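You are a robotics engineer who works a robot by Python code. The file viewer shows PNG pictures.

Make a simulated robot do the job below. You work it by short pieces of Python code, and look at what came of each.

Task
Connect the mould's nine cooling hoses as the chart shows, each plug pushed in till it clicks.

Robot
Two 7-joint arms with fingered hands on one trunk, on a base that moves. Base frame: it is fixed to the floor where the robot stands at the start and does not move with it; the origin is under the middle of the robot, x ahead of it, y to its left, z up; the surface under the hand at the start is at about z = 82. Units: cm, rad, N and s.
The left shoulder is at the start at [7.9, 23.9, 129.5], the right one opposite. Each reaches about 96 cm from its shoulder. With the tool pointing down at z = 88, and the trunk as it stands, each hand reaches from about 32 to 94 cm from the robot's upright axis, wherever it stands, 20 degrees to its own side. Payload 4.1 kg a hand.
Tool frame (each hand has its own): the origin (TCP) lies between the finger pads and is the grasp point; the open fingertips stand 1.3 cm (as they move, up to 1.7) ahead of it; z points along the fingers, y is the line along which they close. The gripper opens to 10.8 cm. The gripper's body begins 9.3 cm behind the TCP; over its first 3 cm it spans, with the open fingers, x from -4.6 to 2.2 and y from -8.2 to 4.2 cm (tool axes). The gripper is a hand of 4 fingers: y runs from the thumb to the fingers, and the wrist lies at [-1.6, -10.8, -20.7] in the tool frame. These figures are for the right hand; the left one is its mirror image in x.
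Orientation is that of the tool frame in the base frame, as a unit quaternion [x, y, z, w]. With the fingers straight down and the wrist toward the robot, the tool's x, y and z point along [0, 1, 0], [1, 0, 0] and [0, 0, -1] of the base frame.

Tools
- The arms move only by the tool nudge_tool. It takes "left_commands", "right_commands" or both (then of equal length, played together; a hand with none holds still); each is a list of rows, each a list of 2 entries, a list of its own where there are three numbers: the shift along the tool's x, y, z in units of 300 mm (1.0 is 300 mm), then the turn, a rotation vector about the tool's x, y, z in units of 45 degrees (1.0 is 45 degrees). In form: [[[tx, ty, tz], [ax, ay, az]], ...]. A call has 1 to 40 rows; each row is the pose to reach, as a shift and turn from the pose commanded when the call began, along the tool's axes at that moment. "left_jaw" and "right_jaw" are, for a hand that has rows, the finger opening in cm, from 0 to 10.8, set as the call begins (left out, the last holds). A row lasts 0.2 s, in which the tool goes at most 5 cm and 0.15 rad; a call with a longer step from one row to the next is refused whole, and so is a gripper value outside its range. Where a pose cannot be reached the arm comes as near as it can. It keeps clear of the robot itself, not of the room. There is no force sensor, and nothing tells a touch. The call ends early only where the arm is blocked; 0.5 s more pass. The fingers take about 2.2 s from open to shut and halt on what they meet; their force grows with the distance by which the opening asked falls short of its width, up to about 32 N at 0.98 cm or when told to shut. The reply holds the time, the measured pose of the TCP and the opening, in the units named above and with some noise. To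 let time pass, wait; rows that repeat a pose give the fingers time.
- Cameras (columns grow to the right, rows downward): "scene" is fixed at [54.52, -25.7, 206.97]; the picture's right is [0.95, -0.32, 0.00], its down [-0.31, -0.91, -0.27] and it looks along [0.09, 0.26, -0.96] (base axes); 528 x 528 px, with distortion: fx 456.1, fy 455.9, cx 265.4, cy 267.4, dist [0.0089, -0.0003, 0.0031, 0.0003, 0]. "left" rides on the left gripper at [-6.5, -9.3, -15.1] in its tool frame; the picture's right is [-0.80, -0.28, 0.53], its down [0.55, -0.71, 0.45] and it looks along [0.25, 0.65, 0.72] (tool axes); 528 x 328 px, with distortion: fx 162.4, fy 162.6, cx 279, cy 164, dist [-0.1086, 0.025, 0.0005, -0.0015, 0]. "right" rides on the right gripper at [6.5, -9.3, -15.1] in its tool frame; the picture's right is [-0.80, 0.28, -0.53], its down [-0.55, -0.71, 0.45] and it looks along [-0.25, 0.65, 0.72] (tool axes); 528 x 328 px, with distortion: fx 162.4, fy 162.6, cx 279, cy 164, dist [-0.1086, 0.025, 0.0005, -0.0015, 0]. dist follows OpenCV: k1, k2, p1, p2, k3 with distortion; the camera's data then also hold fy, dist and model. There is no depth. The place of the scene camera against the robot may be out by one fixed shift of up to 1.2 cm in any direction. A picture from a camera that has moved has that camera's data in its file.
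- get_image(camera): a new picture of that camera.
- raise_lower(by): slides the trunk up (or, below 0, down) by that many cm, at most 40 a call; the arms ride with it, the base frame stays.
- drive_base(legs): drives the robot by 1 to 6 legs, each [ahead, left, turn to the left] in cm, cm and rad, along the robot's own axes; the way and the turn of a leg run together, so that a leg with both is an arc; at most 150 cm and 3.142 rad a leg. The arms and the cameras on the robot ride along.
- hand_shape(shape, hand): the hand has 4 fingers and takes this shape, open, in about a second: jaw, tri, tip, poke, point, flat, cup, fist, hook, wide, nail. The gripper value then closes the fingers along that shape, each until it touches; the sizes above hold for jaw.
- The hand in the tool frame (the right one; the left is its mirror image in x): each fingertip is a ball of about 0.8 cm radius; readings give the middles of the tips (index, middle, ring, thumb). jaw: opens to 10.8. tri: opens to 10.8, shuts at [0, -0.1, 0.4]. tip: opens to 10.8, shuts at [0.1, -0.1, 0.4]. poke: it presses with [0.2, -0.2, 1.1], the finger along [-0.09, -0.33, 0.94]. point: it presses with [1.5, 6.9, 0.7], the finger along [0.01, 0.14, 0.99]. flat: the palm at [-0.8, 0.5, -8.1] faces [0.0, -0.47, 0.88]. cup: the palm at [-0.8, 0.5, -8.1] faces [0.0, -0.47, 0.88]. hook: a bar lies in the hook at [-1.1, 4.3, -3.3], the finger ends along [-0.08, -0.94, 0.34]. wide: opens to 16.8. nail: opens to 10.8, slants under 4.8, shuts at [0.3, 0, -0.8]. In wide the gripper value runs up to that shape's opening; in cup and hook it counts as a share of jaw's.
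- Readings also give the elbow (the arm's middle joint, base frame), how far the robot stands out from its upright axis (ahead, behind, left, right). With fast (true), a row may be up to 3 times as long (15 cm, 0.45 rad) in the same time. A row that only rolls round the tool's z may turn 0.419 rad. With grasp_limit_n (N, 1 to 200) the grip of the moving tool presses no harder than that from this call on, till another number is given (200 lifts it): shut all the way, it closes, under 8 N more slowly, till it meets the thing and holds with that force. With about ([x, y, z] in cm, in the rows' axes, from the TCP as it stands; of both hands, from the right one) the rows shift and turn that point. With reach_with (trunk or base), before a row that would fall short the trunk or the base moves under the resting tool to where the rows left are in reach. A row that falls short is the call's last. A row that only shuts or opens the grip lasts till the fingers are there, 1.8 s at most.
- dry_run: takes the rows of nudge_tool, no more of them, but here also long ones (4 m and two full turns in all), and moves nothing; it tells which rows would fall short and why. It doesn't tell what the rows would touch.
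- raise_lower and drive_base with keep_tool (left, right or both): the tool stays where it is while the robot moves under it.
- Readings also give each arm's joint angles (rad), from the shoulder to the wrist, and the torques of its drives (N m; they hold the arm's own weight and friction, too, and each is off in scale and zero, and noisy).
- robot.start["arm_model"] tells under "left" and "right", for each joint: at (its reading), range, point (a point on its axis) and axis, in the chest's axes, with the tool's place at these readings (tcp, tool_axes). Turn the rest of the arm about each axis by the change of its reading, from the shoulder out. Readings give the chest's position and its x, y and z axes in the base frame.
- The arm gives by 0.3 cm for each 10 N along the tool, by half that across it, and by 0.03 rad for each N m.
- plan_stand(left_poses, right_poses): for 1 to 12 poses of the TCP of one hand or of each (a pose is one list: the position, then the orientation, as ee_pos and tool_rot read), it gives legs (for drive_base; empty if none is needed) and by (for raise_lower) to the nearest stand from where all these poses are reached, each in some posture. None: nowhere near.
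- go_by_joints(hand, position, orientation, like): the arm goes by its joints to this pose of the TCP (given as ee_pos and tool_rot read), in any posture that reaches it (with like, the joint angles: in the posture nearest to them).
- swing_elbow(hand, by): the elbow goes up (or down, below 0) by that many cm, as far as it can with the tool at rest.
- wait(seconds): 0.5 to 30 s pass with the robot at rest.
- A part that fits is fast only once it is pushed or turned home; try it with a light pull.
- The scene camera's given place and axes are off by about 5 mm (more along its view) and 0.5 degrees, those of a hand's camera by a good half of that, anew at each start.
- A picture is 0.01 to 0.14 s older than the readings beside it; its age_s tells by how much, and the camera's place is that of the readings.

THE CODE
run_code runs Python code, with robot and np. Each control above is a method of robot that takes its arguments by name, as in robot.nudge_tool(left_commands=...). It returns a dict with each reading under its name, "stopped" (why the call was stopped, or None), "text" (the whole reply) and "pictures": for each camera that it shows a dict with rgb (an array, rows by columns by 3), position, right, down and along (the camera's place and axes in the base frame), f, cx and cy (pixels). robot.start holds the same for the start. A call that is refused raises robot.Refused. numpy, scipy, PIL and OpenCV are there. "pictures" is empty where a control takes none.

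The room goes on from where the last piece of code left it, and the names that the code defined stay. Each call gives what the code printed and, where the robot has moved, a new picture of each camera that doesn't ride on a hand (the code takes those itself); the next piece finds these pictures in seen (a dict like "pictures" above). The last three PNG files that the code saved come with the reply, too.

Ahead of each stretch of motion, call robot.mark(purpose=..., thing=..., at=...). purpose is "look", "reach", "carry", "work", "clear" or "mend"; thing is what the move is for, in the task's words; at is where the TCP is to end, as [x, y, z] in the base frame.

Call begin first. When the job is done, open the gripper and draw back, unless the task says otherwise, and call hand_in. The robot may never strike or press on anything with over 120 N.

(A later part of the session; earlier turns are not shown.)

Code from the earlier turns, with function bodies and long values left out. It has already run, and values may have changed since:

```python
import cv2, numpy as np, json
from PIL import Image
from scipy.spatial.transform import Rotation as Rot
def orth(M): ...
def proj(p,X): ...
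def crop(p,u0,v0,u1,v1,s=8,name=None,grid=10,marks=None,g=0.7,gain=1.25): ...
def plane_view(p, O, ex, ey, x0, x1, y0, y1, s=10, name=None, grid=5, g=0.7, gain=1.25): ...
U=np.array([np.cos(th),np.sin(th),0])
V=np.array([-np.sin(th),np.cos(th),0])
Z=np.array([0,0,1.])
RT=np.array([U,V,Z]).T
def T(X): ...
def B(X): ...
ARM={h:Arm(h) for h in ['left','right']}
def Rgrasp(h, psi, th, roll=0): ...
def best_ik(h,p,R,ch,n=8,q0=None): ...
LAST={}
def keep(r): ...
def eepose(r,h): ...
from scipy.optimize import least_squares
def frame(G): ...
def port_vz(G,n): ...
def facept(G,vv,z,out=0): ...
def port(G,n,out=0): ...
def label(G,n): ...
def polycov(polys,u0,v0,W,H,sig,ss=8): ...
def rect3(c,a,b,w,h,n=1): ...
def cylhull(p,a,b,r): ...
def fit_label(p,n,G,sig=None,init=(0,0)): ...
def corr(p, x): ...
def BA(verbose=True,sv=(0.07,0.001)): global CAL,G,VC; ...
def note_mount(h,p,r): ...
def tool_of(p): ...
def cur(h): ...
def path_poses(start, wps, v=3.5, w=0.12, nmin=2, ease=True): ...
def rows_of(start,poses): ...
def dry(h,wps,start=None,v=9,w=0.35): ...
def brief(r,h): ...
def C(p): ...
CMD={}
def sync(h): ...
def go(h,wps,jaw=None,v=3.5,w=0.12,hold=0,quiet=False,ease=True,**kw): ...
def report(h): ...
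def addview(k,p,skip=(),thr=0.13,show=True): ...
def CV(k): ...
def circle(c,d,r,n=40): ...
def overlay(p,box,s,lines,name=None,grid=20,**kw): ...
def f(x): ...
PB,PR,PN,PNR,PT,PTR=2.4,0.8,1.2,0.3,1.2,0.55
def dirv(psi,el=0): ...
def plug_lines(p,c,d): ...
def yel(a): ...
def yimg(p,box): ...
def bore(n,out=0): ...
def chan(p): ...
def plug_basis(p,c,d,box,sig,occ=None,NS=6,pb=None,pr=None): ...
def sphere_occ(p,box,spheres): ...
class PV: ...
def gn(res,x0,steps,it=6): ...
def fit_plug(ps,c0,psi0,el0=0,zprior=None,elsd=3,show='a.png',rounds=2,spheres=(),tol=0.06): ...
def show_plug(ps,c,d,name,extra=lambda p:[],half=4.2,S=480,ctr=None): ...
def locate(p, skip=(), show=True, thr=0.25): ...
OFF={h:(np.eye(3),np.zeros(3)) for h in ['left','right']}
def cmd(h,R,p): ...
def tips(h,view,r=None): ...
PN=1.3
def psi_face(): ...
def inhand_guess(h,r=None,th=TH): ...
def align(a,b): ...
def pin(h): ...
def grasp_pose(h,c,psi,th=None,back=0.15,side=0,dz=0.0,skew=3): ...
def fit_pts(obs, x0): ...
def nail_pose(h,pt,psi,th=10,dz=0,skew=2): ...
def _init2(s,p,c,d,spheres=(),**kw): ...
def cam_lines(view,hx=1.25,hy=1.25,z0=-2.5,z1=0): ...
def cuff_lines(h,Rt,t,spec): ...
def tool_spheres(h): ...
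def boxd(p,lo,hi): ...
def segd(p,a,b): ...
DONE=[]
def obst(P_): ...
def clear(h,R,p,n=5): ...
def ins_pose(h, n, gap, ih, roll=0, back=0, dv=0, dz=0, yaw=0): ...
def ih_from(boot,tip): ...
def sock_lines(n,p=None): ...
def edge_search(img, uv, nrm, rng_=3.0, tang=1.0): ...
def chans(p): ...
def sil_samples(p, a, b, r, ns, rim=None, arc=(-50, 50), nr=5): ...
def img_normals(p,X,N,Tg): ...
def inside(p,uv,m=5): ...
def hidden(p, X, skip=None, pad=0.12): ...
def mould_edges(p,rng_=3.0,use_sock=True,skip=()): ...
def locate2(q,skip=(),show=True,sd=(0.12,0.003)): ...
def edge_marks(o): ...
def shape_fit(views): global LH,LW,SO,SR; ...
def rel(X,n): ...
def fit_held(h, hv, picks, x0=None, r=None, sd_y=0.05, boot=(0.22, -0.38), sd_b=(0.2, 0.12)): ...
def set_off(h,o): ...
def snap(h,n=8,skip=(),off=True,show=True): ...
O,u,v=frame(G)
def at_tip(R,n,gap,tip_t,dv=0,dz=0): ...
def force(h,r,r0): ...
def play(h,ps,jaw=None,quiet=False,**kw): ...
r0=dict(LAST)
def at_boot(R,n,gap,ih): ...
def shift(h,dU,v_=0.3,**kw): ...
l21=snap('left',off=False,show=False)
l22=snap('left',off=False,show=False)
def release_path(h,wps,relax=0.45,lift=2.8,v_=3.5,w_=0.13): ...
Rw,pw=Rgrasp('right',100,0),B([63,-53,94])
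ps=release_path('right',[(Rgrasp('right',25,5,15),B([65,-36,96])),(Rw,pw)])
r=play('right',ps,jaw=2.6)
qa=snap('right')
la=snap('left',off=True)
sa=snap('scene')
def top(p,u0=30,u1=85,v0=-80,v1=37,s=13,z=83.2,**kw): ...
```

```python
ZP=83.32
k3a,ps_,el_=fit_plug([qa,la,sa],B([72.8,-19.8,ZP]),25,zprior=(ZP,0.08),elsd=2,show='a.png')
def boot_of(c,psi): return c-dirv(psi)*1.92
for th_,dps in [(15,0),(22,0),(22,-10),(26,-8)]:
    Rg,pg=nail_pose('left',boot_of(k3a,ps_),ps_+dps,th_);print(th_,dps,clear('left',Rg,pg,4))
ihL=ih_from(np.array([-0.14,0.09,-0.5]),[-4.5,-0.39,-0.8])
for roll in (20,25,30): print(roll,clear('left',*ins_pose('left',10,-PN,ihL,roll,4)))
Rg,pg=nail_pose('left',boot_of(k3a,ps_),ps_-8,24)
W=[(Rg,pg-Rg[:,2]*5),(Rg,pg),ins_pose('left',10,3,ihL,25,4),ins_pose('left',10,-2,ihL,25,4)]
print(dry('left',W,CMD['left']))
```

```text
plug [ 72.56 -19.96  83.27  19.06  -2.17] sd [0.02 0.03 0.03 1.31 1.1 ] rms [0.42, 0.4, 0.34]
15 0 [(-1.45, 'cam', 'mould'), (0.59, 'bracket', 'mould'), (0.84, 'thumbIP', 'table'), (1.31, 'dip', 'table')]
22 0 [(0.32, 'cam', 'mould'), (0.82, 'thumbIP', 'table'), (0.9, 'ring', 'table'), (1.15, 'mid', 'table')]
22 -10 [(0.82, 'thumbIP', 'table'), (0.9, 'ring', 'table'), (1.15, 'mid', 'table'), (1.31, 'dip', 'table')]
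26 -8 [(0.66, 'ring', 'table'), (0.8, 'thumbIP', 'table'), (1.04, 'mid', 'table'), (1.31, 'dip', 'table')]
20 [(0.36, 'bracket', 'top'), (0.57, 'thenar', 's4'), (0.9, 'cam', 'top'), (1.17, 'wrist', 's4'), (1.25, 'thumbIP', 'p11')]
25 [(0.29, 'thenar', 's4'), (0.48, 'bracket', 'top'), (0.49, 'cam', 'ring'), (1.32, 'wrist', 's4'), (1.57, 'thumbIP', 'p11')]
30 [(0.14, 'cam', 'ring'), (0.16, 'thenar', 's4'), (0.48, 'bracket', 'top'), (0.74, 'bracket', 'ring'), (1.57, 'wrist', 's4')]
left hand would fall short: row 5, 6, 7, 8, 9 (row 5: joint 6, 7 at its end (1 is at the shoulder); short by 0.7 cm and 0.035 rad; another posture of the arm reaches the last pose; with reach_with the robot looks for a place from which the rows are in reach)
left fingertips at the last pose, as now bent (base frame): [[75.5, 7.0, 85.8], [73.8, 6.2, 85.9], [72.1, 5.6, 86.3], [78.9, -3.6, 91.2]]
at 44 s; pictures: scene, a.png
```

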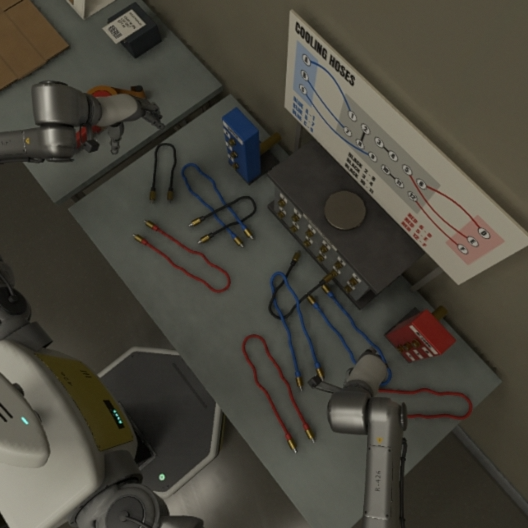

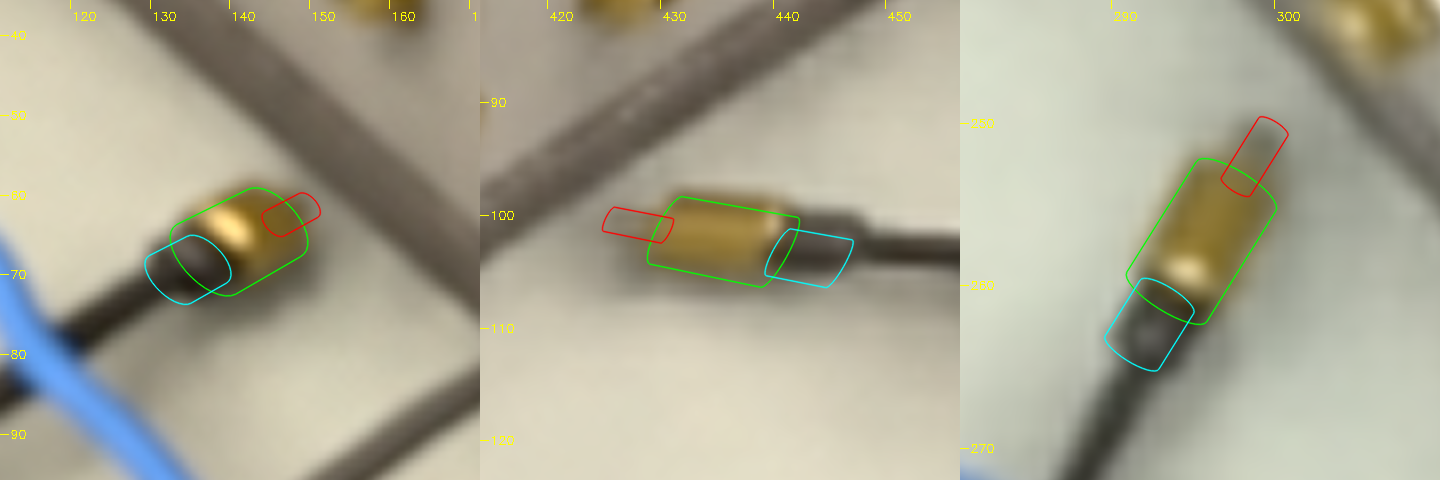

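```python
def chest(): return np.array(LAST['chest position']),orth(np.array(LAST['chest axes']).T)
def fams(h,R,p,ch=None,n=24):
    o=best_ik(h,p,R,ch or chest(),n=n);out={}
    for m,q in o:
        k=('P' if q[5]>0 else 'N')+('+' if q[2]>0.3 else '')
        if k not in out: out[k]=(round(float(m),2),q.round(2).tolist())
    return out
for nm,(R_,p_) in {'pre':(Rg,pg-Rg[:,2]*5),'pick':(Rg,pg),'ins10':ins_pose('left',10,-2,ihL,25,5),'ins9':ins_pose('left',9,-2,ihL,30,5),'ins8':ins_pose('left',8,-2,ihL,28,5),'ins7':ins_pose('left',7,-2,ihL,28,5),'insC':ins_pose('left','C',-2,ihL,0,3),'ins2':ins_pose('left',2,-2,ihL,10,3),
  'b1':nail_pose('left',B([63,-3.6,0]),-90,10),'k2':nail_pose('left',B([59,6.8,0]),172,10),'k1':nail_pose('left',B([53.5,23,0]),-133,10),'b2':nail_pose('left',B([52,-44,0]),-118,10)}.items():
    print(nm,fams('left',R_,p_,n=14))
c,d=fit_pts([(qa,-1.2,(136.8,67.2)),(qa,-2.6,(132.5,69.5)),(qa,None,(144,63.2)),(la,-1.2,(440.3,101.8)),(la,-2.6,(446.7,102.6)),(la,1.2,(429.5,101.3)),(sa,1.2,(298.3,253.3)),(sa,-1.2,(294,260.2)),(sa,-2.6,(291.8,264.2))],[72.6,-20,83.3,22,0])
show_plug([qa,la,sa],c,d,'a.png')
```

```text
pre {'P': (0.4, [1.74, 0.14, -1.98, 0.96, -1.55, 1.6, -0.1]), 'N': (0.17, [1.74, 0.18, -1.96, 1.41, 1.59, -1.62, -2.83])}
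pick {'P': (0.41, [1.61, 0.09, -1.93, 0.8, -1.67, 1.6, -0.17]), 'N': (0.11, [1.64, 0.13, -1.98, 1.26, 1.52, -1.59, -2.89])}
ins10 {'P': (0.5, [1.58, 0.26, -1.63, 0.69, -1.42, 1.5, -0.78]), 'N': (0.22, [1.64, 0.3, -1.67, 1.16, 1.74, -1.43, 2.78])}
ins9 {'P': (0.7, [1.63, 0.44, -1.84, 0.9, -1.2, 1.31, -0.82]), 'N': (0.25, [1.33, 0.45, -1.22, 1.33, 1.37, -1.67, 2.75])}
ins8 {'P': (0.67, [1.6, 0.55, -1.8, 0.98, -1.29, 1.34, -0.82]), 'N': (0.25, [1.42, 0.59, -1.42, 1.42, 1.51, -1.54, 2.75])}
ins7 {'P': (0.54, [1.45, 0.67, -1.51, 1.04, -1.54, 1.47, -0.85]), 'N': (0.31, [1.33, 0.68, -1.32, 1.48, 1.44, -1.6, 2.69]), 'N+': (0.05, [1.12, -0.36, 0.7, 1.09, -0.81, -1.93, 1.51])}
insC {'P': (0.46, [1.56, 0.75, -1.88, 1.0, -1.66, 1.55, -0.91]), 'N': (0.31, [1.43, 0.81, -1.69, 1.44, 1.34, -1.7, 2.61]), 'N+': (0.22, [1.02, -0.18, 0.68, 1.01, -1.18, -1.74, 1.37])}
ins2 {'P': (0.36, [1.78, 0.4, -1.91, 0.82, -1.28, 1.65, -0.82]), 'N': (0.28, [1.82, 0.43, -1.86, 1.26, 1.88, -1.6, 2.72]), 'P+': (0.03, [2.07, -0.37, 2.41, 1.2, 0.81, 1.31, -1.71])}
b1 {'P': (0.51, [1.12, 1.08, -1.34, 1.85, -2.35, 0.92, -1.75]), 'N': (0.48, [0.36, 0.43, -0.43, 2.04, 0.29, -1.52, 0.77])}
k2 {'P': (0.84, [1.1, 1.1, -1.52, 1.26, -0.76, 1.17, 1.55]), 'N': (0.63, [0.81, 1.03, -0.83, 1.61, 1.92, -1.37, -1.05])}
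k1 {'P': (0.97, [0.54, 1.54, -1.11, 1.54, -0.71, 0.66, 2.02]), 'N': (0.65, [0.08, 0.97, 0.07, 1.86, 1.44, -1.35, -0.4]), 'P+': (0.13, [1.59, 0.31, 2.44, 1.87, 1.91, 1.67, 0.53])}
b2 {'N': (0.61, [1.14, 0.2, -1.48, 1.81, 0.46, -1.26, 1.57]), 'P': (0.57, [1.55, 0.21, -1.61, 1.56, -2.3, 0.95, -1.55])}
[ 72.66 -19.91  83.46  22.33  -5.98] [ 0.82 -0.46  0.2  -0.13 -0.12  0.01  0.48  0.07  0.35  0.51 -0.14 -0.74
  0.01 -0.23 -0.05 -0.27 -0.02]
at 44 s; pictures: a.png
```

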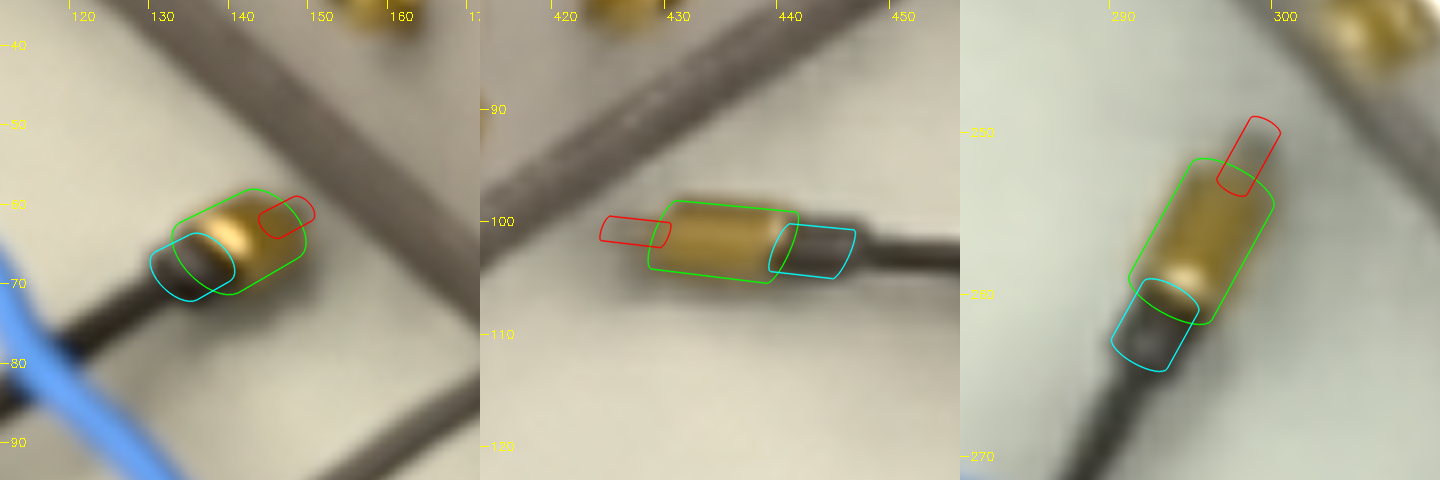

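```python
bt=c-d*1.92;print(T(bt))
for th_,ps_ in [(16,6),(17,9),(19,12),(20,14),(22,16)]:
    Rg,pg=nail_pose('left',bt,ps_,th_,skew=0);print(th_,ps_,clear('left',Rg,pg,2))
Rg,pg=nail_pose('left',bt,12,19,skew=0,dz=0.15)
def joint_path(h,q0,q1,n=14):
    ch=chest();out=[]
    for k in np.linspace(0,1,n):
        x,Rx,pts,axs=ARM[h].fk(q0+(np.array(q1)-q0)*k);p_=ch[0]+ch[1]@x;R_=ch[1]@Rx
        out.append((T(p_).round(0).tolist(),clear(h,R_,p_,1)[0]))
    return out
Rm_,pm_=Rg,pg-Rg[:,2]*14-U*6
qm=fams('left',Rm_,pm_)['P'];print(T(pm_),qm)
for a in joint_path('left',np.array(LAST['left_joint angles']),qm[1]):print(a)
```

```text
[ 70.88990075 -20.6396453   83.65730919]
16 6 [(0.83, 'cam', 's5'), (0.84, 'thumbIP', 'table')]
17 9 [(0.77, 'cam', 'mould'), (0.84, 'thumbIP', 'table')]
19 12 [(0.83, 'thumbIP', 'table'), (0.84, 'cam', 'mould')]
20 14 [(0.79, 'cam', 'mould'), (0.82, 'thumbIP', 'table')]
22 16 [(0.82, 'thumbIP', 'table'), (0.9, 'ring', 'table')]
[ 60.57669785 -21.48488103  96.26450109] (0.45, [2.02, 0.25, -2.06, 1.34, -1.25, 1.56, -0.01])
([55.0, 20.0, 112.0], (18.95, 'pip', 'supply'))
([63.0, 17.0, 114.0], (13.69, 'mid', 'supply'))
([70.0, 12.0, 117.0], (12.92, 'dip', 'supply'))
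([75.0, 6.0, 120.0], (12.14, 'thumbIP', 'supply'))
([77.0, -2.0, 124.0], (11.23, 'ring', 'chart'))
([77.0, -12.0, 126.0], (12.58, 'ring', 'chart'))
([74.0, -22.0, 127.0], (15.35, 'thumbIP', 'chart'))
([68.0, -32.0, 126.0], (19.21, 'cam', 'top'))
([62.0, -40.0, 121.0], (18.02, 'cam', 'top'))
([55.0, -44.0, 113.0], (17.05, 'cam', 'top'))
([51.0, -43.0, 104.0], (16.16, 'cam', 'top'))
([51.0, -38.0, 97.0], (13.18, 'dip', 'table'))
([54.0, -30.0, 93.0], (10.75, 'dip', 'table'))
([60.0, -21.0, 96.0], (13.04, 'thumbIP', 's4'))
at 44 s; pictures: none, as the robot has not moved
```

```python
Rm_,pm_=Rgrasp('left',-35,12),B([54,-6,106])
qm=fams('left',Rm_,pm_)['P'];print(qm)
for a in joint_path('left',np.array(LAST['left_joint angles']),qm[1],8):print(a)
robot.mark(purpose='reach',thing='second plug of the black hose, for socket 10',at=pg.round(1).tolist())
r=keep(robot.hand_shape(shape='nail',hand='left'))
try:
    r=keep(robot.go_by_joints(hand='left',position=pm_.tolist(),orientation=Rot.from_matrix(Rm_).as_quat().tolist(),like=qm[1]))
    CMD['left']=(Rm_,pm_);print(r['text'][:300],r['stopped']);report('left');report('right')
    print(dry('left',[(Rg,pg-Rg[:,2]*5),(Rg,pg),ins_pose('left',10,3,ihL,25,5),ins_pose('left',10,-2,ihL,25,5)],CMD['left']))
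except robot.Refused as e: print('refused',e)
```

```text
(0.39, [2.09, 0.98, -1.86, 2.13, -1.73, 1.48, -0.6])
([55.0, 20.0, 112.0], (18.95, 'pip', 'supply'))
([66.0, 14.0, 122.0], (18.88, 'dip', 'supply'))
([69.0, 2.0, 133.0], (21.04, 'mid', 'chart'))
([63.0, -13.0, 139.0], (26.53, 'thumbIP', 'chart'))
([51.0, -26.0, 135.0], (32.22, 'cam', 'top'))
([43.0, -29.0, 121.0], (32.75, 'cam', 'top'))
([45.0, -21.0, 107.0], (22.44, 'mid', 'table'))
([54.0, -6.0, 106.0], (19.66, 'pip', 'top'))
time_s: 49.7
left_ee_pos: [52.61, 13.61, 106.04]
left_tool_rot: [0.124, 0.987, -0.011, 0.102]
left_gripper_width: 10.04
left_shape: nail
left_fingertips: [[-0.03, 6.06, 0.32], [0.98, -0.47, -4.96], [2.68, -0.83, -6.03], [0.66, -6.08, 0.16]]
left_joint angles: [2.061, 0.988, -1.806, 2.14, -1.737, 1.5 None
left t 49.7 T [ 54.08  -6.   105.99] err [ 0.14 -0.04 -0.05] [0.01 0.04 0.04] [ 7.  1. -5.] w 10.04 tips [-0.03, 6.06, 0.32] [0.66, -6.08, 0.16] 
  q [2.06, 0.99, -1.81, 2.14, -1.74, 1.52, -0.6] tau [18.57, 4.69, 7.02, -2.82, 0.2, 0.43, 0.08] chest z 118.5
right t 49.7 T [ 62.88 -53.23  93.92] err [-0.06 -0.28 -0.08] [-0.18 -0.18 -0.09] [ 3.  3. -3.] w 2.73 tips [0.05, 2.22, -0.67] [-0.05, -2.1, -0.93] 
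  q [1.38, 1.43, -1.52, 1.87, -1.91, 0.75, -2.37] tau [15.9, 7.27, 9.09, -1.15, 0.32, -0.62, -0.05] chest z 118.5
every row is in reach
left fingertips at the last pose, as now bent (base frame): [[74.8, 6.7, 85.8], [75.6, 3.0, 93.3], [74.1, 2.4, 94.4], [79.0, -3.5, 91.0]]
at 52 s; pictures: scene
```

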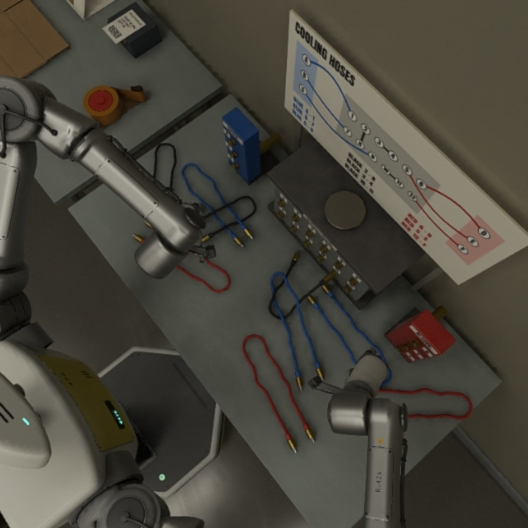

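```python
la=snap('left');lcal=[la]
r=go('left',[cmd('left',Rg,pg-Rg[:,2]*9-U*1),cmd('left',Rg,pg-Rg[:,2]*4)],jaw=2.6)
lb=snap('left');lcal.append(lb)
tp=tips('left',lb)
show_plug([lb],c,d,'a.png',S=800,half=6,ctr=c-d*1.5+Z*1.5,extra=lambda p:[(circle(c,c-p['position'],0.75),(255,0,255)) for c in tp])
crop(lb,150,20,528,328,s=3,name='b.png',grid=20,gain=1.5)
```

```text
left edges 99 0 mad 0.07 corr [ 0.01 -0.25 -0.02] [-3.3  1.2 -1. ] bias [0.18 0.  ]
  off [ 0.29 -0.02  0.07] [ 4.   2.9 -4. ]
left t 61.6 T [ 69.61 -20.7   86.82] err [0.18 0.13 0.09] [0.1  0.05 0.07] [-1.  3.  1.] w 2.47 tips [-0.15, 2.06, -0.6] [0.01, -2.0, -0.88] 
  q [1.68, 0.17, -1.89, 0.92, -1.6, 1.65, -0.2] tau [25.51, 10.52, 5.7, -3.3, 0.21, 0.49, 0.13] chest z 118.64
  left edges 56 34 mad 0.13 corr [ 0.1  -0.06 -0.11] [0.5 2.5 1.9] bias [ 0.2  -0.23]
  off [0.34 0.09 0.18] [-1.   2.7 -2.5]
at 62 s; pictures: scene, a.png, b.png
```

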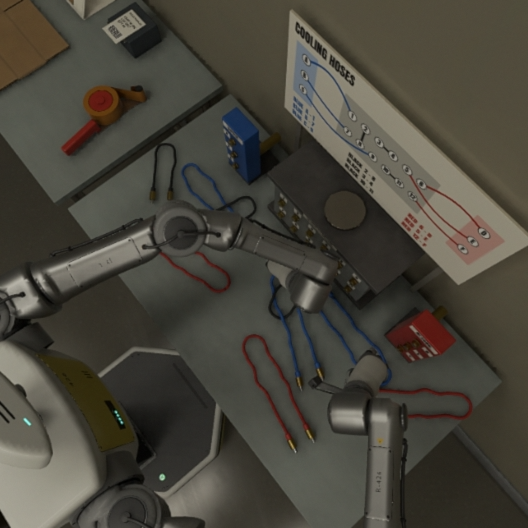

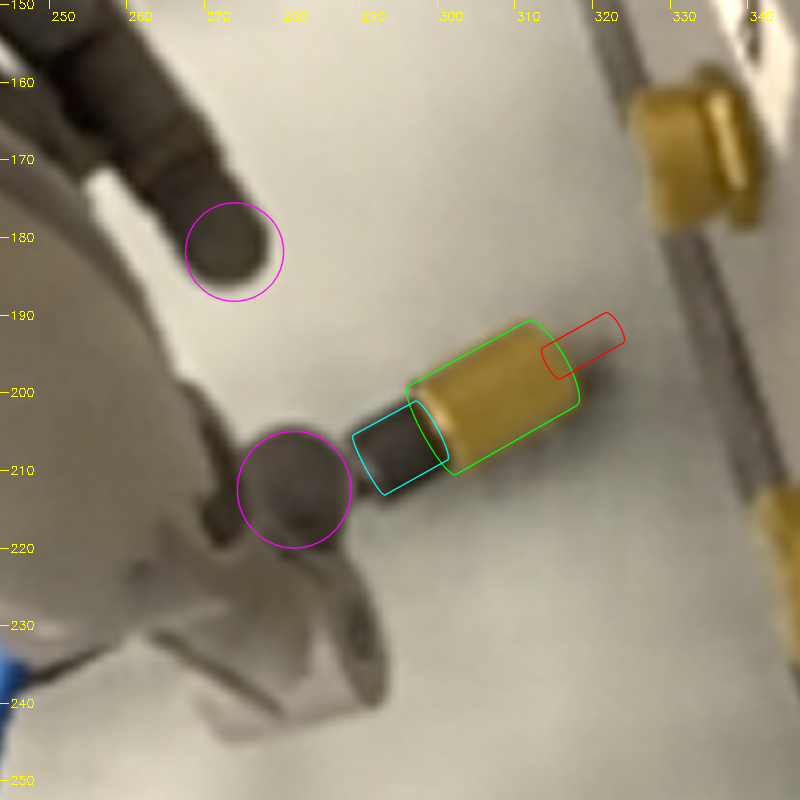

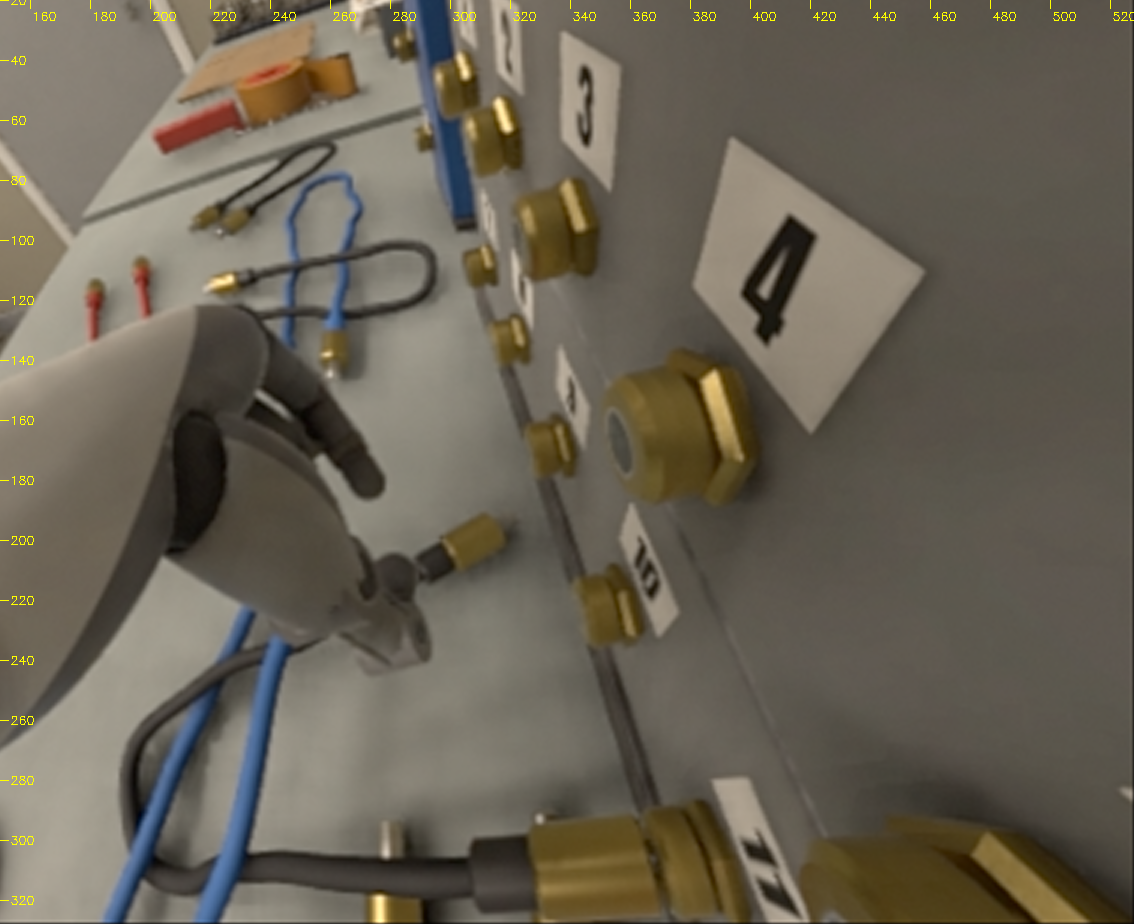

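```python
Rg,pg=nail_pose('left',bt,12,19,skew=0,dz=0.2)
r=go('left',[cmd('left',Rg,pg)],v=1.0)
lc=snap('left',off=False);print('true-aim',T(lc['tool'][1]-pg).round(2));tp=tips('left',lc)
Rc_,pc_=CMD['left']
r=play('left',[(Rc_,pc_)],jaw=0,grasp_limit_n=10)
ld=snap('left',off=False,show=False)
Image.fromarray(np.hstack([overlay(lc,(255,160,325,230),9,plug_lines(lc,c,d)+[(circle(a,a-lc['position'],0.7),(255,0,255)) for a in tp],gain=2.5,g=0.8),crop(ld,255,160,325,230,s=9,gain=2.5,g=0.8)])).save('a.png')
```

```text
left t 63.3 T [ 70.76 -20.57  82.86] err [ 0.15  0.06 -0.03] [-0.03  0.05 -0.06] [3. 1. 3.] w 2.47 tips [-0.15, 2.06, -0.6] [0.01, -2.0, -0.88] 
  q [1.62, 0.11, -1.91, 0.79, -1.63, 1.61, -0.24] tau [25.42, 9.34, 4.74, -3.03, 0.16, 0.48, 0.14] chest z 118.64
  left edges 20 24 mad 0.09 corr [-0.04 -0.19 -0.21] [-3.1 -0.2  7. ] bias [ 0.18 -0.26]
true-aim [-0.2  -0.06  0.06]
left t 64.8 T [ 70.74 -20.56  82.85] err [ 0.13  0.07 -0.03] [-0.05  0.06 -0.06] [2. 0. 2.] w 0.64 tips [-0.31, 1.09, -0.62] [-0.05, -1.32, -0.93] 
  q [1.62, 0.11, -1.91, 0.8, -1.63, 1.61, -0.24] tau [25.49, 9.52, 5.0, -3.14, 0.28, 0.5, 0.11] chest z 118.64
at 65 s; pictures: scene, a.png
```

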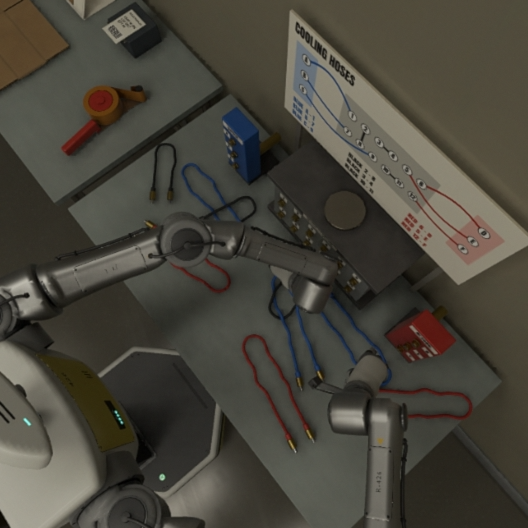

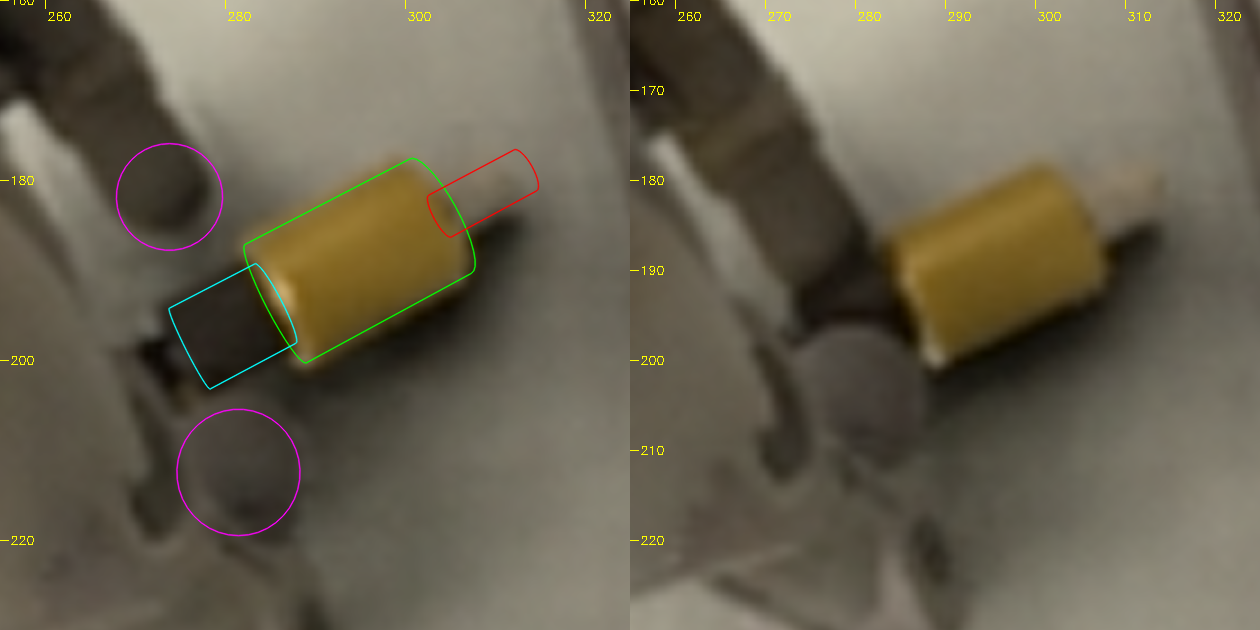

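```python
ihL=ih_from(np.array([-0.2,-0.1,-0.45]),[-4.55,-0.25,0.0])
Ri,pi_=ins_pose('left',10,3.2,ihL,24,3)
Rc_,pc_=CMD['left']
W=[(Rc_,pc_+Z*1.6-u*0.6),cmd('left',Ri,pi_)]
print([clear('left',OFF['left'][0]@a,b+OFF['left'][1],1)[0] for a,b in path_poses(CMD['left'],W,v=1.5,w=0.09)])
robot.mark(purpose='carry',thing='black hose plug to socket 10',at=(pi_+u*4.5).round(1).tolist())
r=go('left',W,v=1.5,w=0.09,grasp_limit_n=30)
hv=snap('left');ov=snap('right',off=False)
def zoom(p,X,half,S=760,name=None,lines=[],grid=5):
    uc=proj(p,X);w_=max(np.abs(proj(p,circle(X,X-p['position'],half))-uc).max(),8);w_=int(np.ceil(w_));uc=np.round(uc).astype(int)
    a=np.asarray(p['rgb'])[max(uc[1]-w_,0):uc[1]+w_,max(uc[0]-w_,0):uc[0]+w_]
    gain=float(np.clip(215/np.percentile(a,98),1,3.5));s=max(int(S/(2*w_)),1)
    im=overlay(p,(uc[0]-w_,uc[1]-w_,uc[0]+w_,uc[1]+w_),s,lines,grid=grid if w_<25 else 10,gain=gain,g=0.8)
    out=np.zeros((S,S,3),np.uint8);out[:im.shape[0],:im.shape[1]]=im[:S,:S]
    return out,(uc[0]-w_,uc[1]-w_,s)
ZM={}
def zooms(views,X,half=3.8,S=760,name='a.png',lines=lambda p:[]):
    ims=[];ZM.clear()
    for i,p in enumerate(views):
        im,m=zoom(p,X,half,S,lines=lines(p));ims.append(im);ZM[i]=(m,S,p)
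    Image.fromarray(np.hstack(ims)).save(name)
def pk(x,y,s_,w=0.3):
    i=int(x//ZM[0][1]);(u0,v0,s),S,p=ZM[i];return (p,s_,np.array([u0+(x-i*S)/s,v0+y/s]),w)
zooms([hv,ov],bore(10,4.6),4.8,lines=lambda p:sock_lines(10)[:2])
```

```text
[(0.98, 'cam', 'top'), (0.86, 'cam', 'top'), (1.11, 'cam', 'top'), (1.43, 'cam', 'top'), (2.05, 'cam', 'top'), (2.8, 'cam', 'top'), (3.45, 'cam', 'top'), (3.78, 'cam', 'top'), (3.87, 'thumbIP', 'p11')]
left t 67.4 T [ 67.43 -25.57  88.4 ] err [ 0.21  0.06 -0.06] [ 0.12  0.07 -0.23] [1. 1. 3.] w 0.59 tips [-0.3, 0.97, -0.86] [-0.22, -1.21, -0.86] 
  q [1.65, 0.4, -1.7, 1.19, -1.53, 1.38, -0.37] tau [25.38, 8.19, 8.25, -1.42, 0.86, 0.17, 0.12] chest z 118.64
  left edges 70 37 mad 0.12 corr [-0.11  0.01 -0.26] [0.7 3.4 1.5] bias [ 0.17 -0.31]
  off [0.2  0.01 0.19] [-0.4 -1.5  0.5]
  right edges 60 0 mad 0.08 corr [-0.15 -0.05 -0.12] [1.4 2.3 1.4] bias [0.38 0.  ]
at 67 s; pictures: scene, a.png
```

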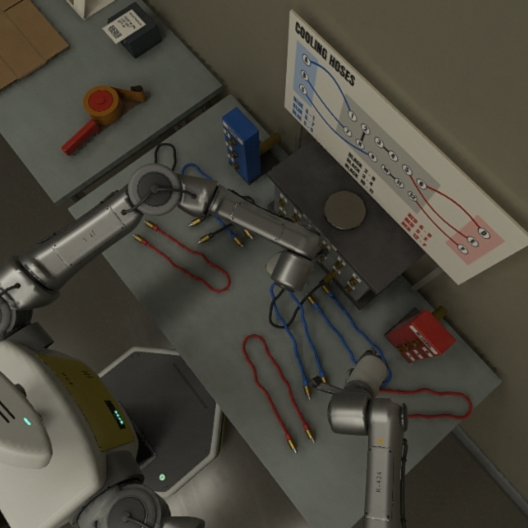

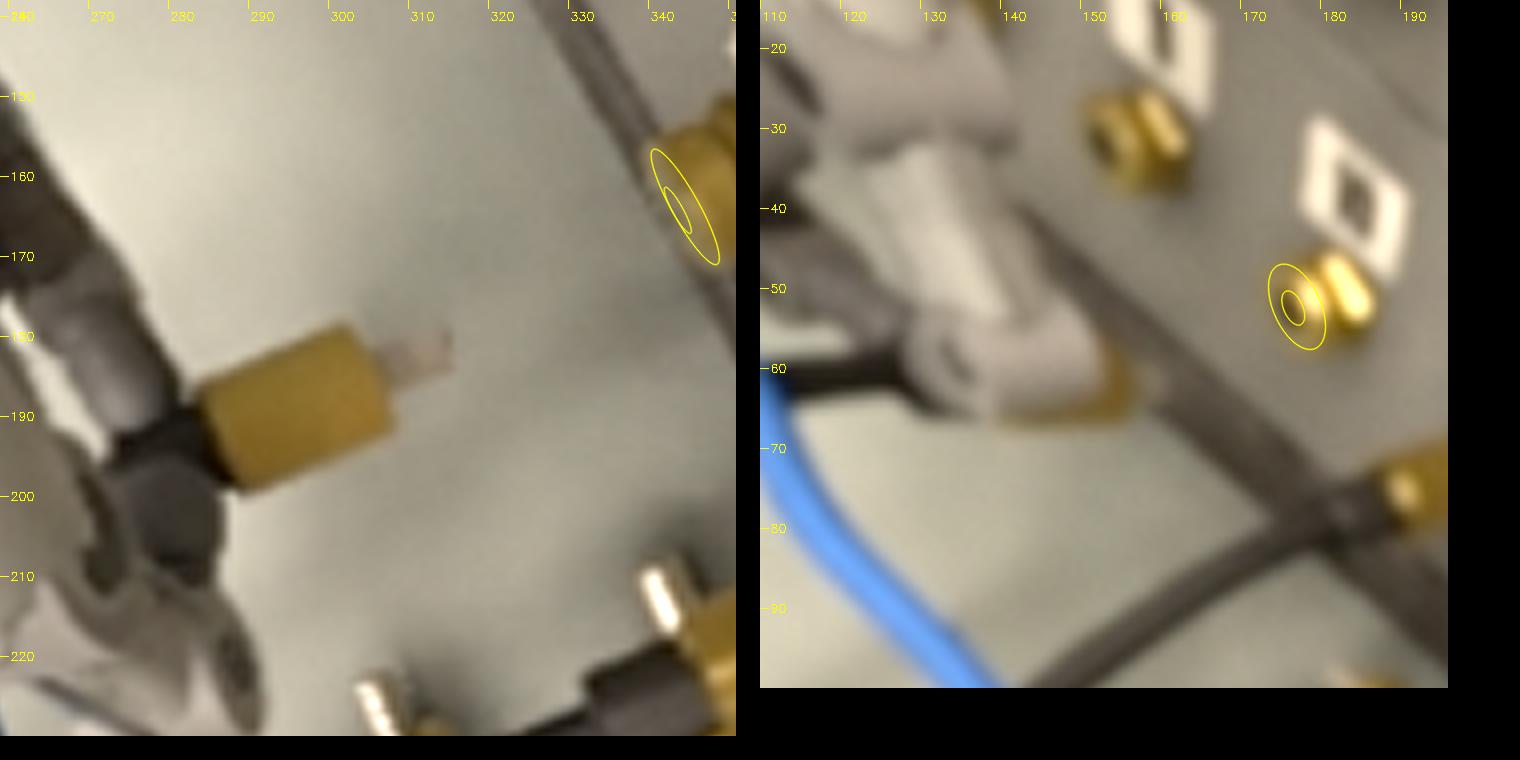

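```python
PR=0.8;PNR=0.3
def hull_sd(h,uv):
    h=np.asarray(h,float);a=h;b=np.roll(h,-1,0);e=b-a;n=np.c_[e[:,1],-e[:,0]];n/=np.linalg.norm(n,axis=1,keepdims=True)+1e-12
    n*=np.sign(((a-h.mean(0))*n).sum(1))[:,None]
    return ((np.atleast_2d(uv)[:,None,:]-a[None])*n[None]).sum(-1).max(1)
def hull64(p,a,b,r):
    d=(b-a)/np.linalg.norm(b-a);e1=np.cross(d,[0.1,0.2,1.]);e1/=np.linalg.norm(e1);e2=np.cross(d,e1)
    t=np.linspace(0,2*np.pi,48,endpoint=False);ring=r*(np.outer(np.cos(t),e1)+np.outer(np.sin(t),e2))
    uv=proj(p,np.r_[a+ring,b+ring]);return uv[cv2.convexHull(uv.astype(np.float32),returnPoints=False).ravel()]
def body_edges(p,c,d,rng_,s0=-0.85):
    X,N,Tg=sil_samples(p,c+d*s0,c+d*0.85,PR,7,rim=(c+d*PB/2,PR),arc=(-42,42),nr=8)
    uv,nr=img_normals(p,X,N,Tg);off,st,vi,vo=edge_search(chans(p)['s'],uv,nr,rng_,tang=0.6)
    ok=inside(p,uv)&(st>1.5)&(vo<0.45*vi)&(vi>6)
    return (uv+nr*off[:,None])[ok]
HB={'left':[],'right':[]}
def fit_held(h,hv,picks=(),auto=(),x0=None,r=None,sd_y=0.07,boot=(0.2,-0.45),sd_b=(0.2,0.15),n=None,quiet=False):
    r=r or LAST;Rt,t=hv['tool'];sx=1 if h=='right' else -1
    a,b=np.array(r[h+'_fingertips'][0]),np.array(r[h+'_fingertips'][3]);ym=(a[1]+b[1])/2
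    def un(x):
        d=np.array([sx*np.cos(x[3])*np.cos(x[4]),np.sin(x[3])*np.cos(x[4]),np.sin(x[4])]);return x[:3]+d*1.9,d
    AE=[]
    def res(x,parts=False):
        c,d=un(x);c=t+Rt@c;d=Rt@d;R=[np.array([(x[1]-ym)/sd_y,(x[0]-sx*boot[0])/sd_b[0],(x[2]-boot[1])/sd_b[1],(x[3]+0.05)/0.12,x[4]/0.4,x[5]/0.3])]
        for p,s_,uv,w in picks:
            if s_ is None:
                a,b=proj(p,c-d*2),proj(p,c+d*2);nn=np.array([-(b-a)[1],(b-a)[0]]);R.append([(np.array(uv)-a)@nn/np.linalg.norm(nn)/w])
            elif s_=='body': R.append(hull_sd(hull64(p,c-d*PB/2,c+d*PB/2,PR),uv)/w)
            elif s_=='nip': R.append(hull_sd(hull64(p,c,c+d*(PB/2+PN),PNR),uv)/w)
            elif s_=='boot': R.append(hull_sd(hull64(p,c-d*(PB/2+1.4),c,0.58),uv)/w)
            else: R.append((proj(p,c+d*s_)-uv)/w)
        for p,E in AE:
            if len(E): R.append((hull_sd(hull64(p,c-d*PB/2,c+d*PB/2,PR),E)-x[5])/0.3)
        return R if parts else np.concatenate(R)
    x=np.array([sx*boot[0],ym,boot[1],-0.05,0,0]) if x0 is None else np.array(x0)
    sc=[.1,.1,.1,.02,.02,.1]
    if len(picks): x=least_squares(res,x,x_scale=sc,diff_step=None).x
    for rng_ in (2.5,1.5):
        c,d=un(x);AE=[(p,body_edges(p,t+Rt@c,Rt@d,rng_)) for p in auto]
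        s=least_squares(res,x,x_scale=sc,loss='cauchy',f_scale=2.0);x=s.x
    c,d=un(x);cov=np.linalg.inv(s.jac.T@s.jac)
    Jt=np.stack([(lambda a:a[0]+a[1]*2.5)(un(x+e*1e-4))-(c+d*2.5) for e in np.eye(6)],1)/1e-4
    sd=np.sqrt(np.diag(RT.T@Rt@Jt@cov@Jt.T@Rt.T@RT))
    if not quiet:
        print('boot',x[:3].round(2),'yaw,pitch',np.degrees(x[3:5]).round(1),'bias',x[5].round(2),'tip',(c+d*2.5).round(2),'sd',sd.round(2))
        print('  res',[np.round(a,1).tolist() if len(a)<7 else (len(a),round(float(np.sqrt(np.mean(np.square(a)))),1)) for a in res(x,True)])
        if n is not None: print('  tip gap,left,up',rel(t+Rt@(c+d*2.5),n).round(2),'dir',np.degrees([np.arcsin((Rt@d)@v),np.arcsin((Rt@d)[2])]).round(1))
    fit_held.x=x;fit_held.AE=AE
    return c,d
def show_held(hv,views,ih,n,S=620,half=3.6,name='a.png'):
    Rt,t=hv['tool'];c,d=t+Rt@ih[0],Rt@ih[1]
    def ex(p):
        L=sock_lines(n)
        for q_,E in fit_held.AE:
            if q_ is p: L+=[(np.array([e-0.15,e+0.15]),(255,0,255)) for e in E]
        return L
    show_plug(views,c,d,name,extra=ex,S=S,ctr=c+d*0.8,half=half)
P1=[pk(450,350,2.5,0.5),pk(372,372,1.2,0.5),pk(1100,427,'body'),pk(1030,429,'body'),pk(1139,390,'body'),pk(1166,382,'nip',0.5)]
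ih=fit_held('left',hv,P1,auto=[hv],n=10)
show_held(hv,[hv,ov],ih,10)
```

```text
boot [-0.22  0.04 -0.46] yaw,pitch [ 3.1 21. ] bias 0.17 tip [-4.32  0.26  1.12] sd [0.03 0.04 0.08]
  res [[2.3, -0.1, -0.1, 0.9, 0.9, 0.6], [0.2, -2.3], [-1.0, 1.2], [-0.1], [0.8], [4.0], [-0.1], (22, 0.6)]
  tip gap,left,up [ 3.4  -0.07 -1.22] dir [ -1.6 -12.6]
at 67 s; pictures: a.png
```

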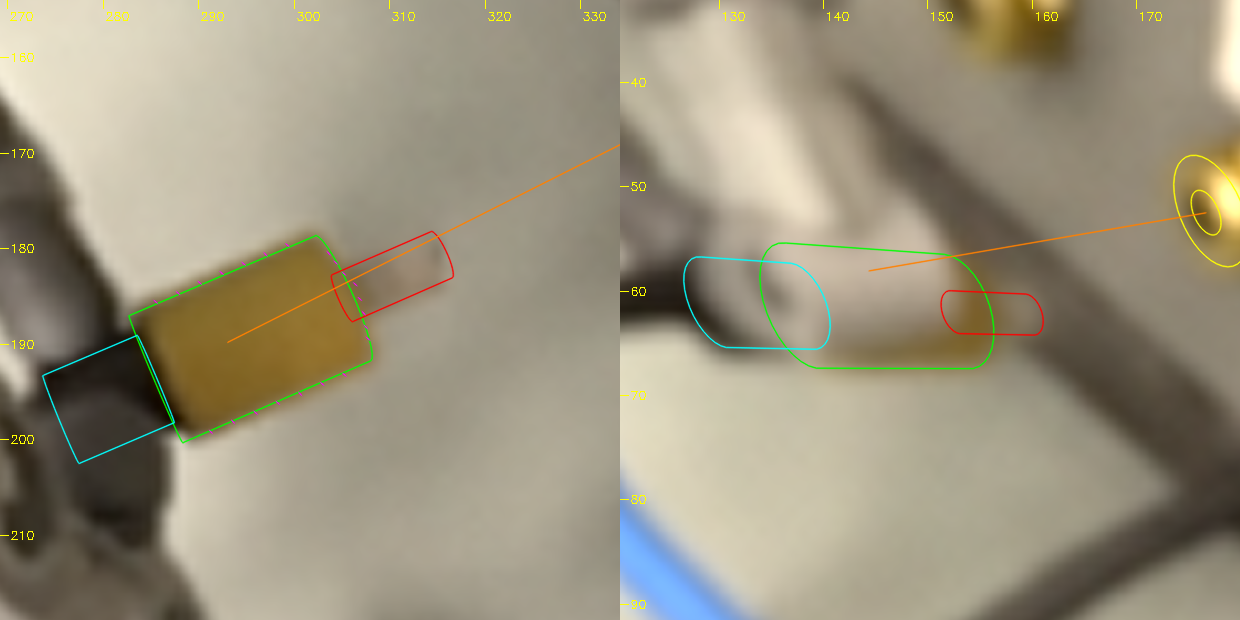

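```python
def aim(h,hv,ih,n,gap,up=0,dv=0,dz=0,R=None):
    # turn the hand least so that the plug lies along the socket's axis (nose 'up' degrees high), tip 'gap' short
    Rt=hv['tool'][0] if R is None else R;want=u*np.cos(np.radians(up))+Z*np.sin(np.radians(up))
    Rn=align(Rt@ih[1],want)@Rt
    return Rn,bore(n,gap)+v*dv+Z*dz-Rn@(ih[0]+ih[1]*2.5)
Rn,pn=aim('left',hv,ih,10,0.6)
print(clear('left',*aim('left',hv,ih,10,-1.5)))
r=go('left',[cmd('left',Rn,pn)],v=1.0,w=0.06)
x0=fit_held.x
hv=snap('left');ov=snap('right',off=False)
ih=fit_held('left',hv,auto=[hv],n=10,x0=x0,sd_b=(0.1,0.05))
Rt,t=hv['tool']
zooms([hv,ov],bore(10,1.6),3.2,S=700,lines=lambda p:sock_lines(10)+plug_lines(p,t+Rt@ih[0],Rt@ih[1]))
```

```text
[(1.81, 'thumbIP', 'p11'), (2.41, 'pip', 's9'), (2.57, 'dip', 's9'), (3.29, 'thenar', 's4'), (3.44, 'mid', 's9')]
left t 69.1 T [ 70.17 -25.74  88.82] err [ 0.16 -0.08  0.03] [ 0.05 -0.04  0.04] [ 0.  1. -4.] w 0.59 tips [-0.3, 0.97, -0.86] [-0.22, -1.21, -0.86] 
  q [1.68, 0.4, -1.75, 1.26, -1.7, 1.28, -0.17] tau [25.0, 9.26, 7.78, -2.44, 0.38, 0.18, 0.13] chest z 118.64
  left edges 93 46 mad 0.14 corr [-0.07 -0.11 -0.21] [-0.4  4.4  1.9] bias [ 0.19 -0.22]
  off [ 0.18 -0.05  0.27] [-1.6 -2.6 -7.2]
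  right edges 60 0 mad 0.08 corr [-0.14 -0.04 -0.12] [1.5 2.2 1. ] bias [0.37 0.  ]
boot [-0.22  0.02 -0.47] yaw,pitch [ 7.3 27.2] bias 0.3 tip [-4.1   0.52  1.54] sd [0.07 0.08 0.65]
  res [[2.0, -0.2, -0.5, 1.5, 1.2, 1.0], (22, 0.5)]
  tip gap,left,up [ 0.66 -0.05 -0.45] dir [ 0.3 -7.2]
at 69 s; pictures: scene, a.png
```

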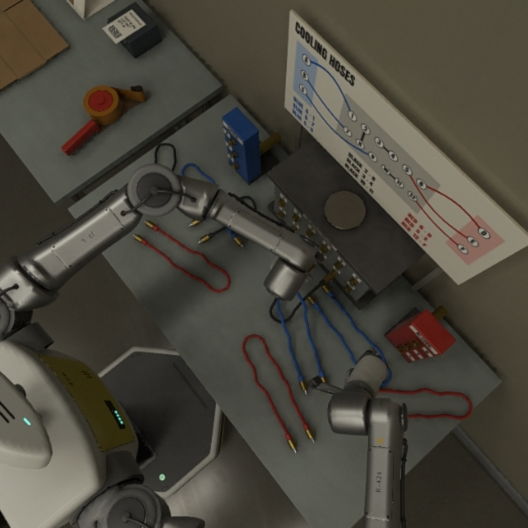

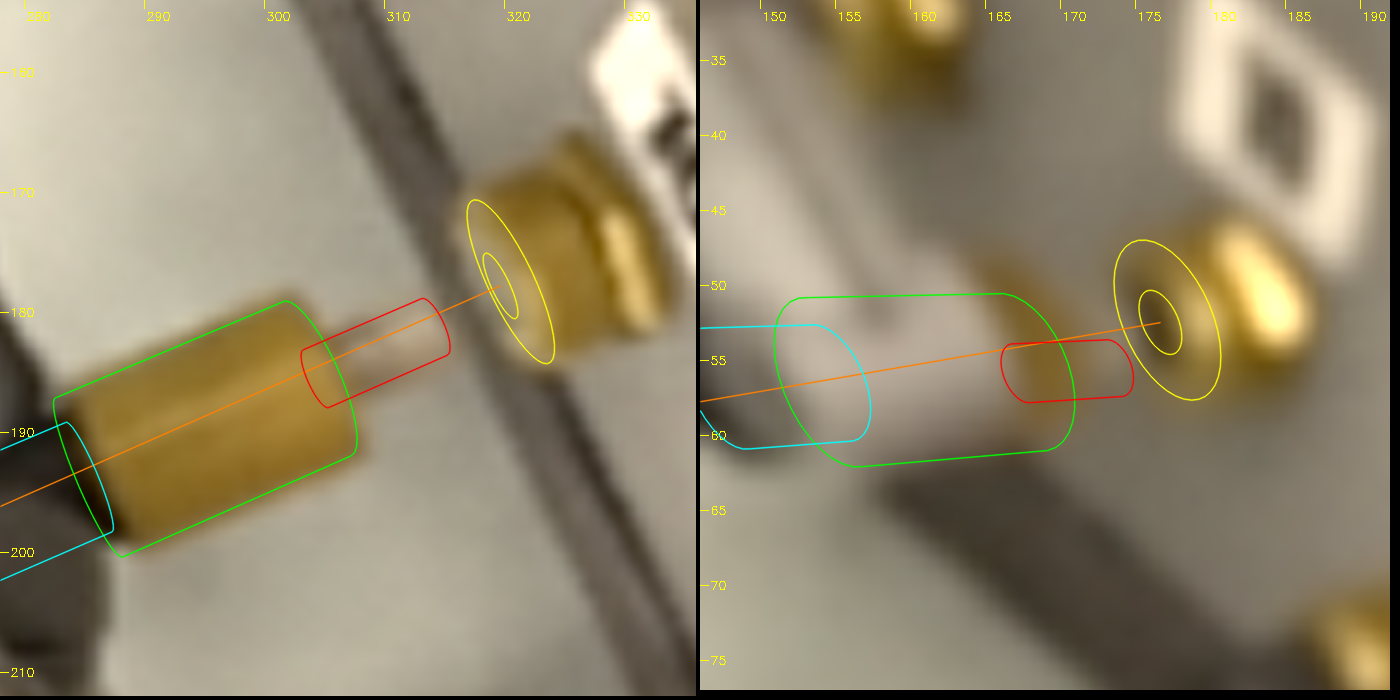

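```python
ih=fit_held('left',hv,[pk(985,256,'body'),pk(1035,440,'body'),pk(1082,385,'body',0.6)],auto=[hv],n=10,x0=x0,sd_b=(0.1,0.1))
def lag(h):
    R,p=cur(h);R2_,p2=eepose(LAST,h);return T((p+p2)/2-CMD[h][1])
def insert(h,n,hv,ih,thing,over=0.65,pull=1.35,up=0,stop_after_feed=False):
    Rt,t=hv['tool'];Rn,p0=aim(h,hv,ih,n,0.25,up=up) if up is not None else (Rt,bore(n,0.25)-Rt@(ih[0]+ih[1]*2.5))
    pb=bore(n,PB+0.7)-Rn@(ih[0]-ih[1]*1.9);p1=p0+u*0.95;p1=p1+0.3*((pb-p1)-u*((pb-p1)@u))
    robot.mark(purpose='work',thing=thing,at=pb.round(1).tolist())
    g0=rel(t+Rt@(ih[0]+ih[1]*2.5),n)[0];r0=dict(LAST);l0=lag(h);insert.r0=r0;insert.l0=l0
    W=[cmd(h,Rn,p0-u*0.4)] if g0>1.3 else []
    r=go(h,W+[cmd(h,Rn,p0),cmd(h,Rn,p0+u*0.35),cmd(h,Rn,p1)],v=0.4 if g0<1.3 else 0.55,w=0.04,ease=False,quiet=True)
    F=force(h,r,r0);print('feed F',F,'lag',(lag(h)-l0).round(2),'w',r[h+'_gripper_width'],r[h+'_fingertips'][0],r[h+'_fingertips'][3])
    if F[0]>10.5 or (lag(h)-l0)[0]<-0.38 or stop_after_feed: print('HALT after feed');return False
    r=go(h,[cmd(h,Rn,pb),cmd(h,Rn,pb+u*over)],v=0.35,ease=False,quiet=True)
    F=force(h,r,r0);lg=lag(h)-l0;print('press F',F,'lag',lg.round(2),'short of seat',round(-lg[0]-over,2),'w',r[h+'_gripper_width'])
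    if -lg[0]-over>0.3 or F[0]<12: print('HALT after press');return False
    r=shift(h,-pull,0.45,quiet=True);F=force(h,r,r0);lg2=lag(h)-l0
    print('pull F',F,'lag',lg2.round(2),'gave',round(pull-(lg2[0]-lg[0]),2),'w',r[h+'_gripper_width'])
    ok=F[0]<-8
    if ok and n not in DONE: DONE.append(n)
    print('LATCHED' if ok else 'NOT SURE');return ok
ok=insert('left',10,hv,ih,'black hose plug into socket 10')
hv2=snap('left',off=False)
zooms([hv2],bore(10,1.0),3.2,S=600,lines=lambda p:sock_lines(10)+plug_lines(p,bore(10,1.2),u))
```

```text
boot [-0.25 -0.03 -0.56] yaw,pitch [ 3.5 21.9] bias 0.19 tip [-4.33  0.22  1.08] sd [0.04 0.04 0.14]
  res [[1.3, -0.5, -1.1, 0.9, 1.0, 0.6], [1.0], [4.0], [0.3], (22, 0.6)]
  tip gap,left,up [ 0.63 -0.12  0.14] dir [-0.5 -0.8]
feed F [ 5.1 -0.4  0.6] lag [-0.14  0.   -0.1 ] w 0.6 [-0.3, 0.97, -0.86] [-0.22, -1.21, -0.86]
press F [16.3 -0.5  0.8] lag [-0.58  0.14  0.05] short of seat -0.07 w 0.61
pull F [-12.    0.5   2.7] lag [ 0.39  0.12 -0.04] gave 0.38 w 0.54
LATCHED
  left edges 77 49 mad 0.14 corr [ 0.01 -0.09 -0.21] [-1.5  2.4  0.5] bias [ 0.18 -0.28]
at 73 s; pictures: scene, a.png
```

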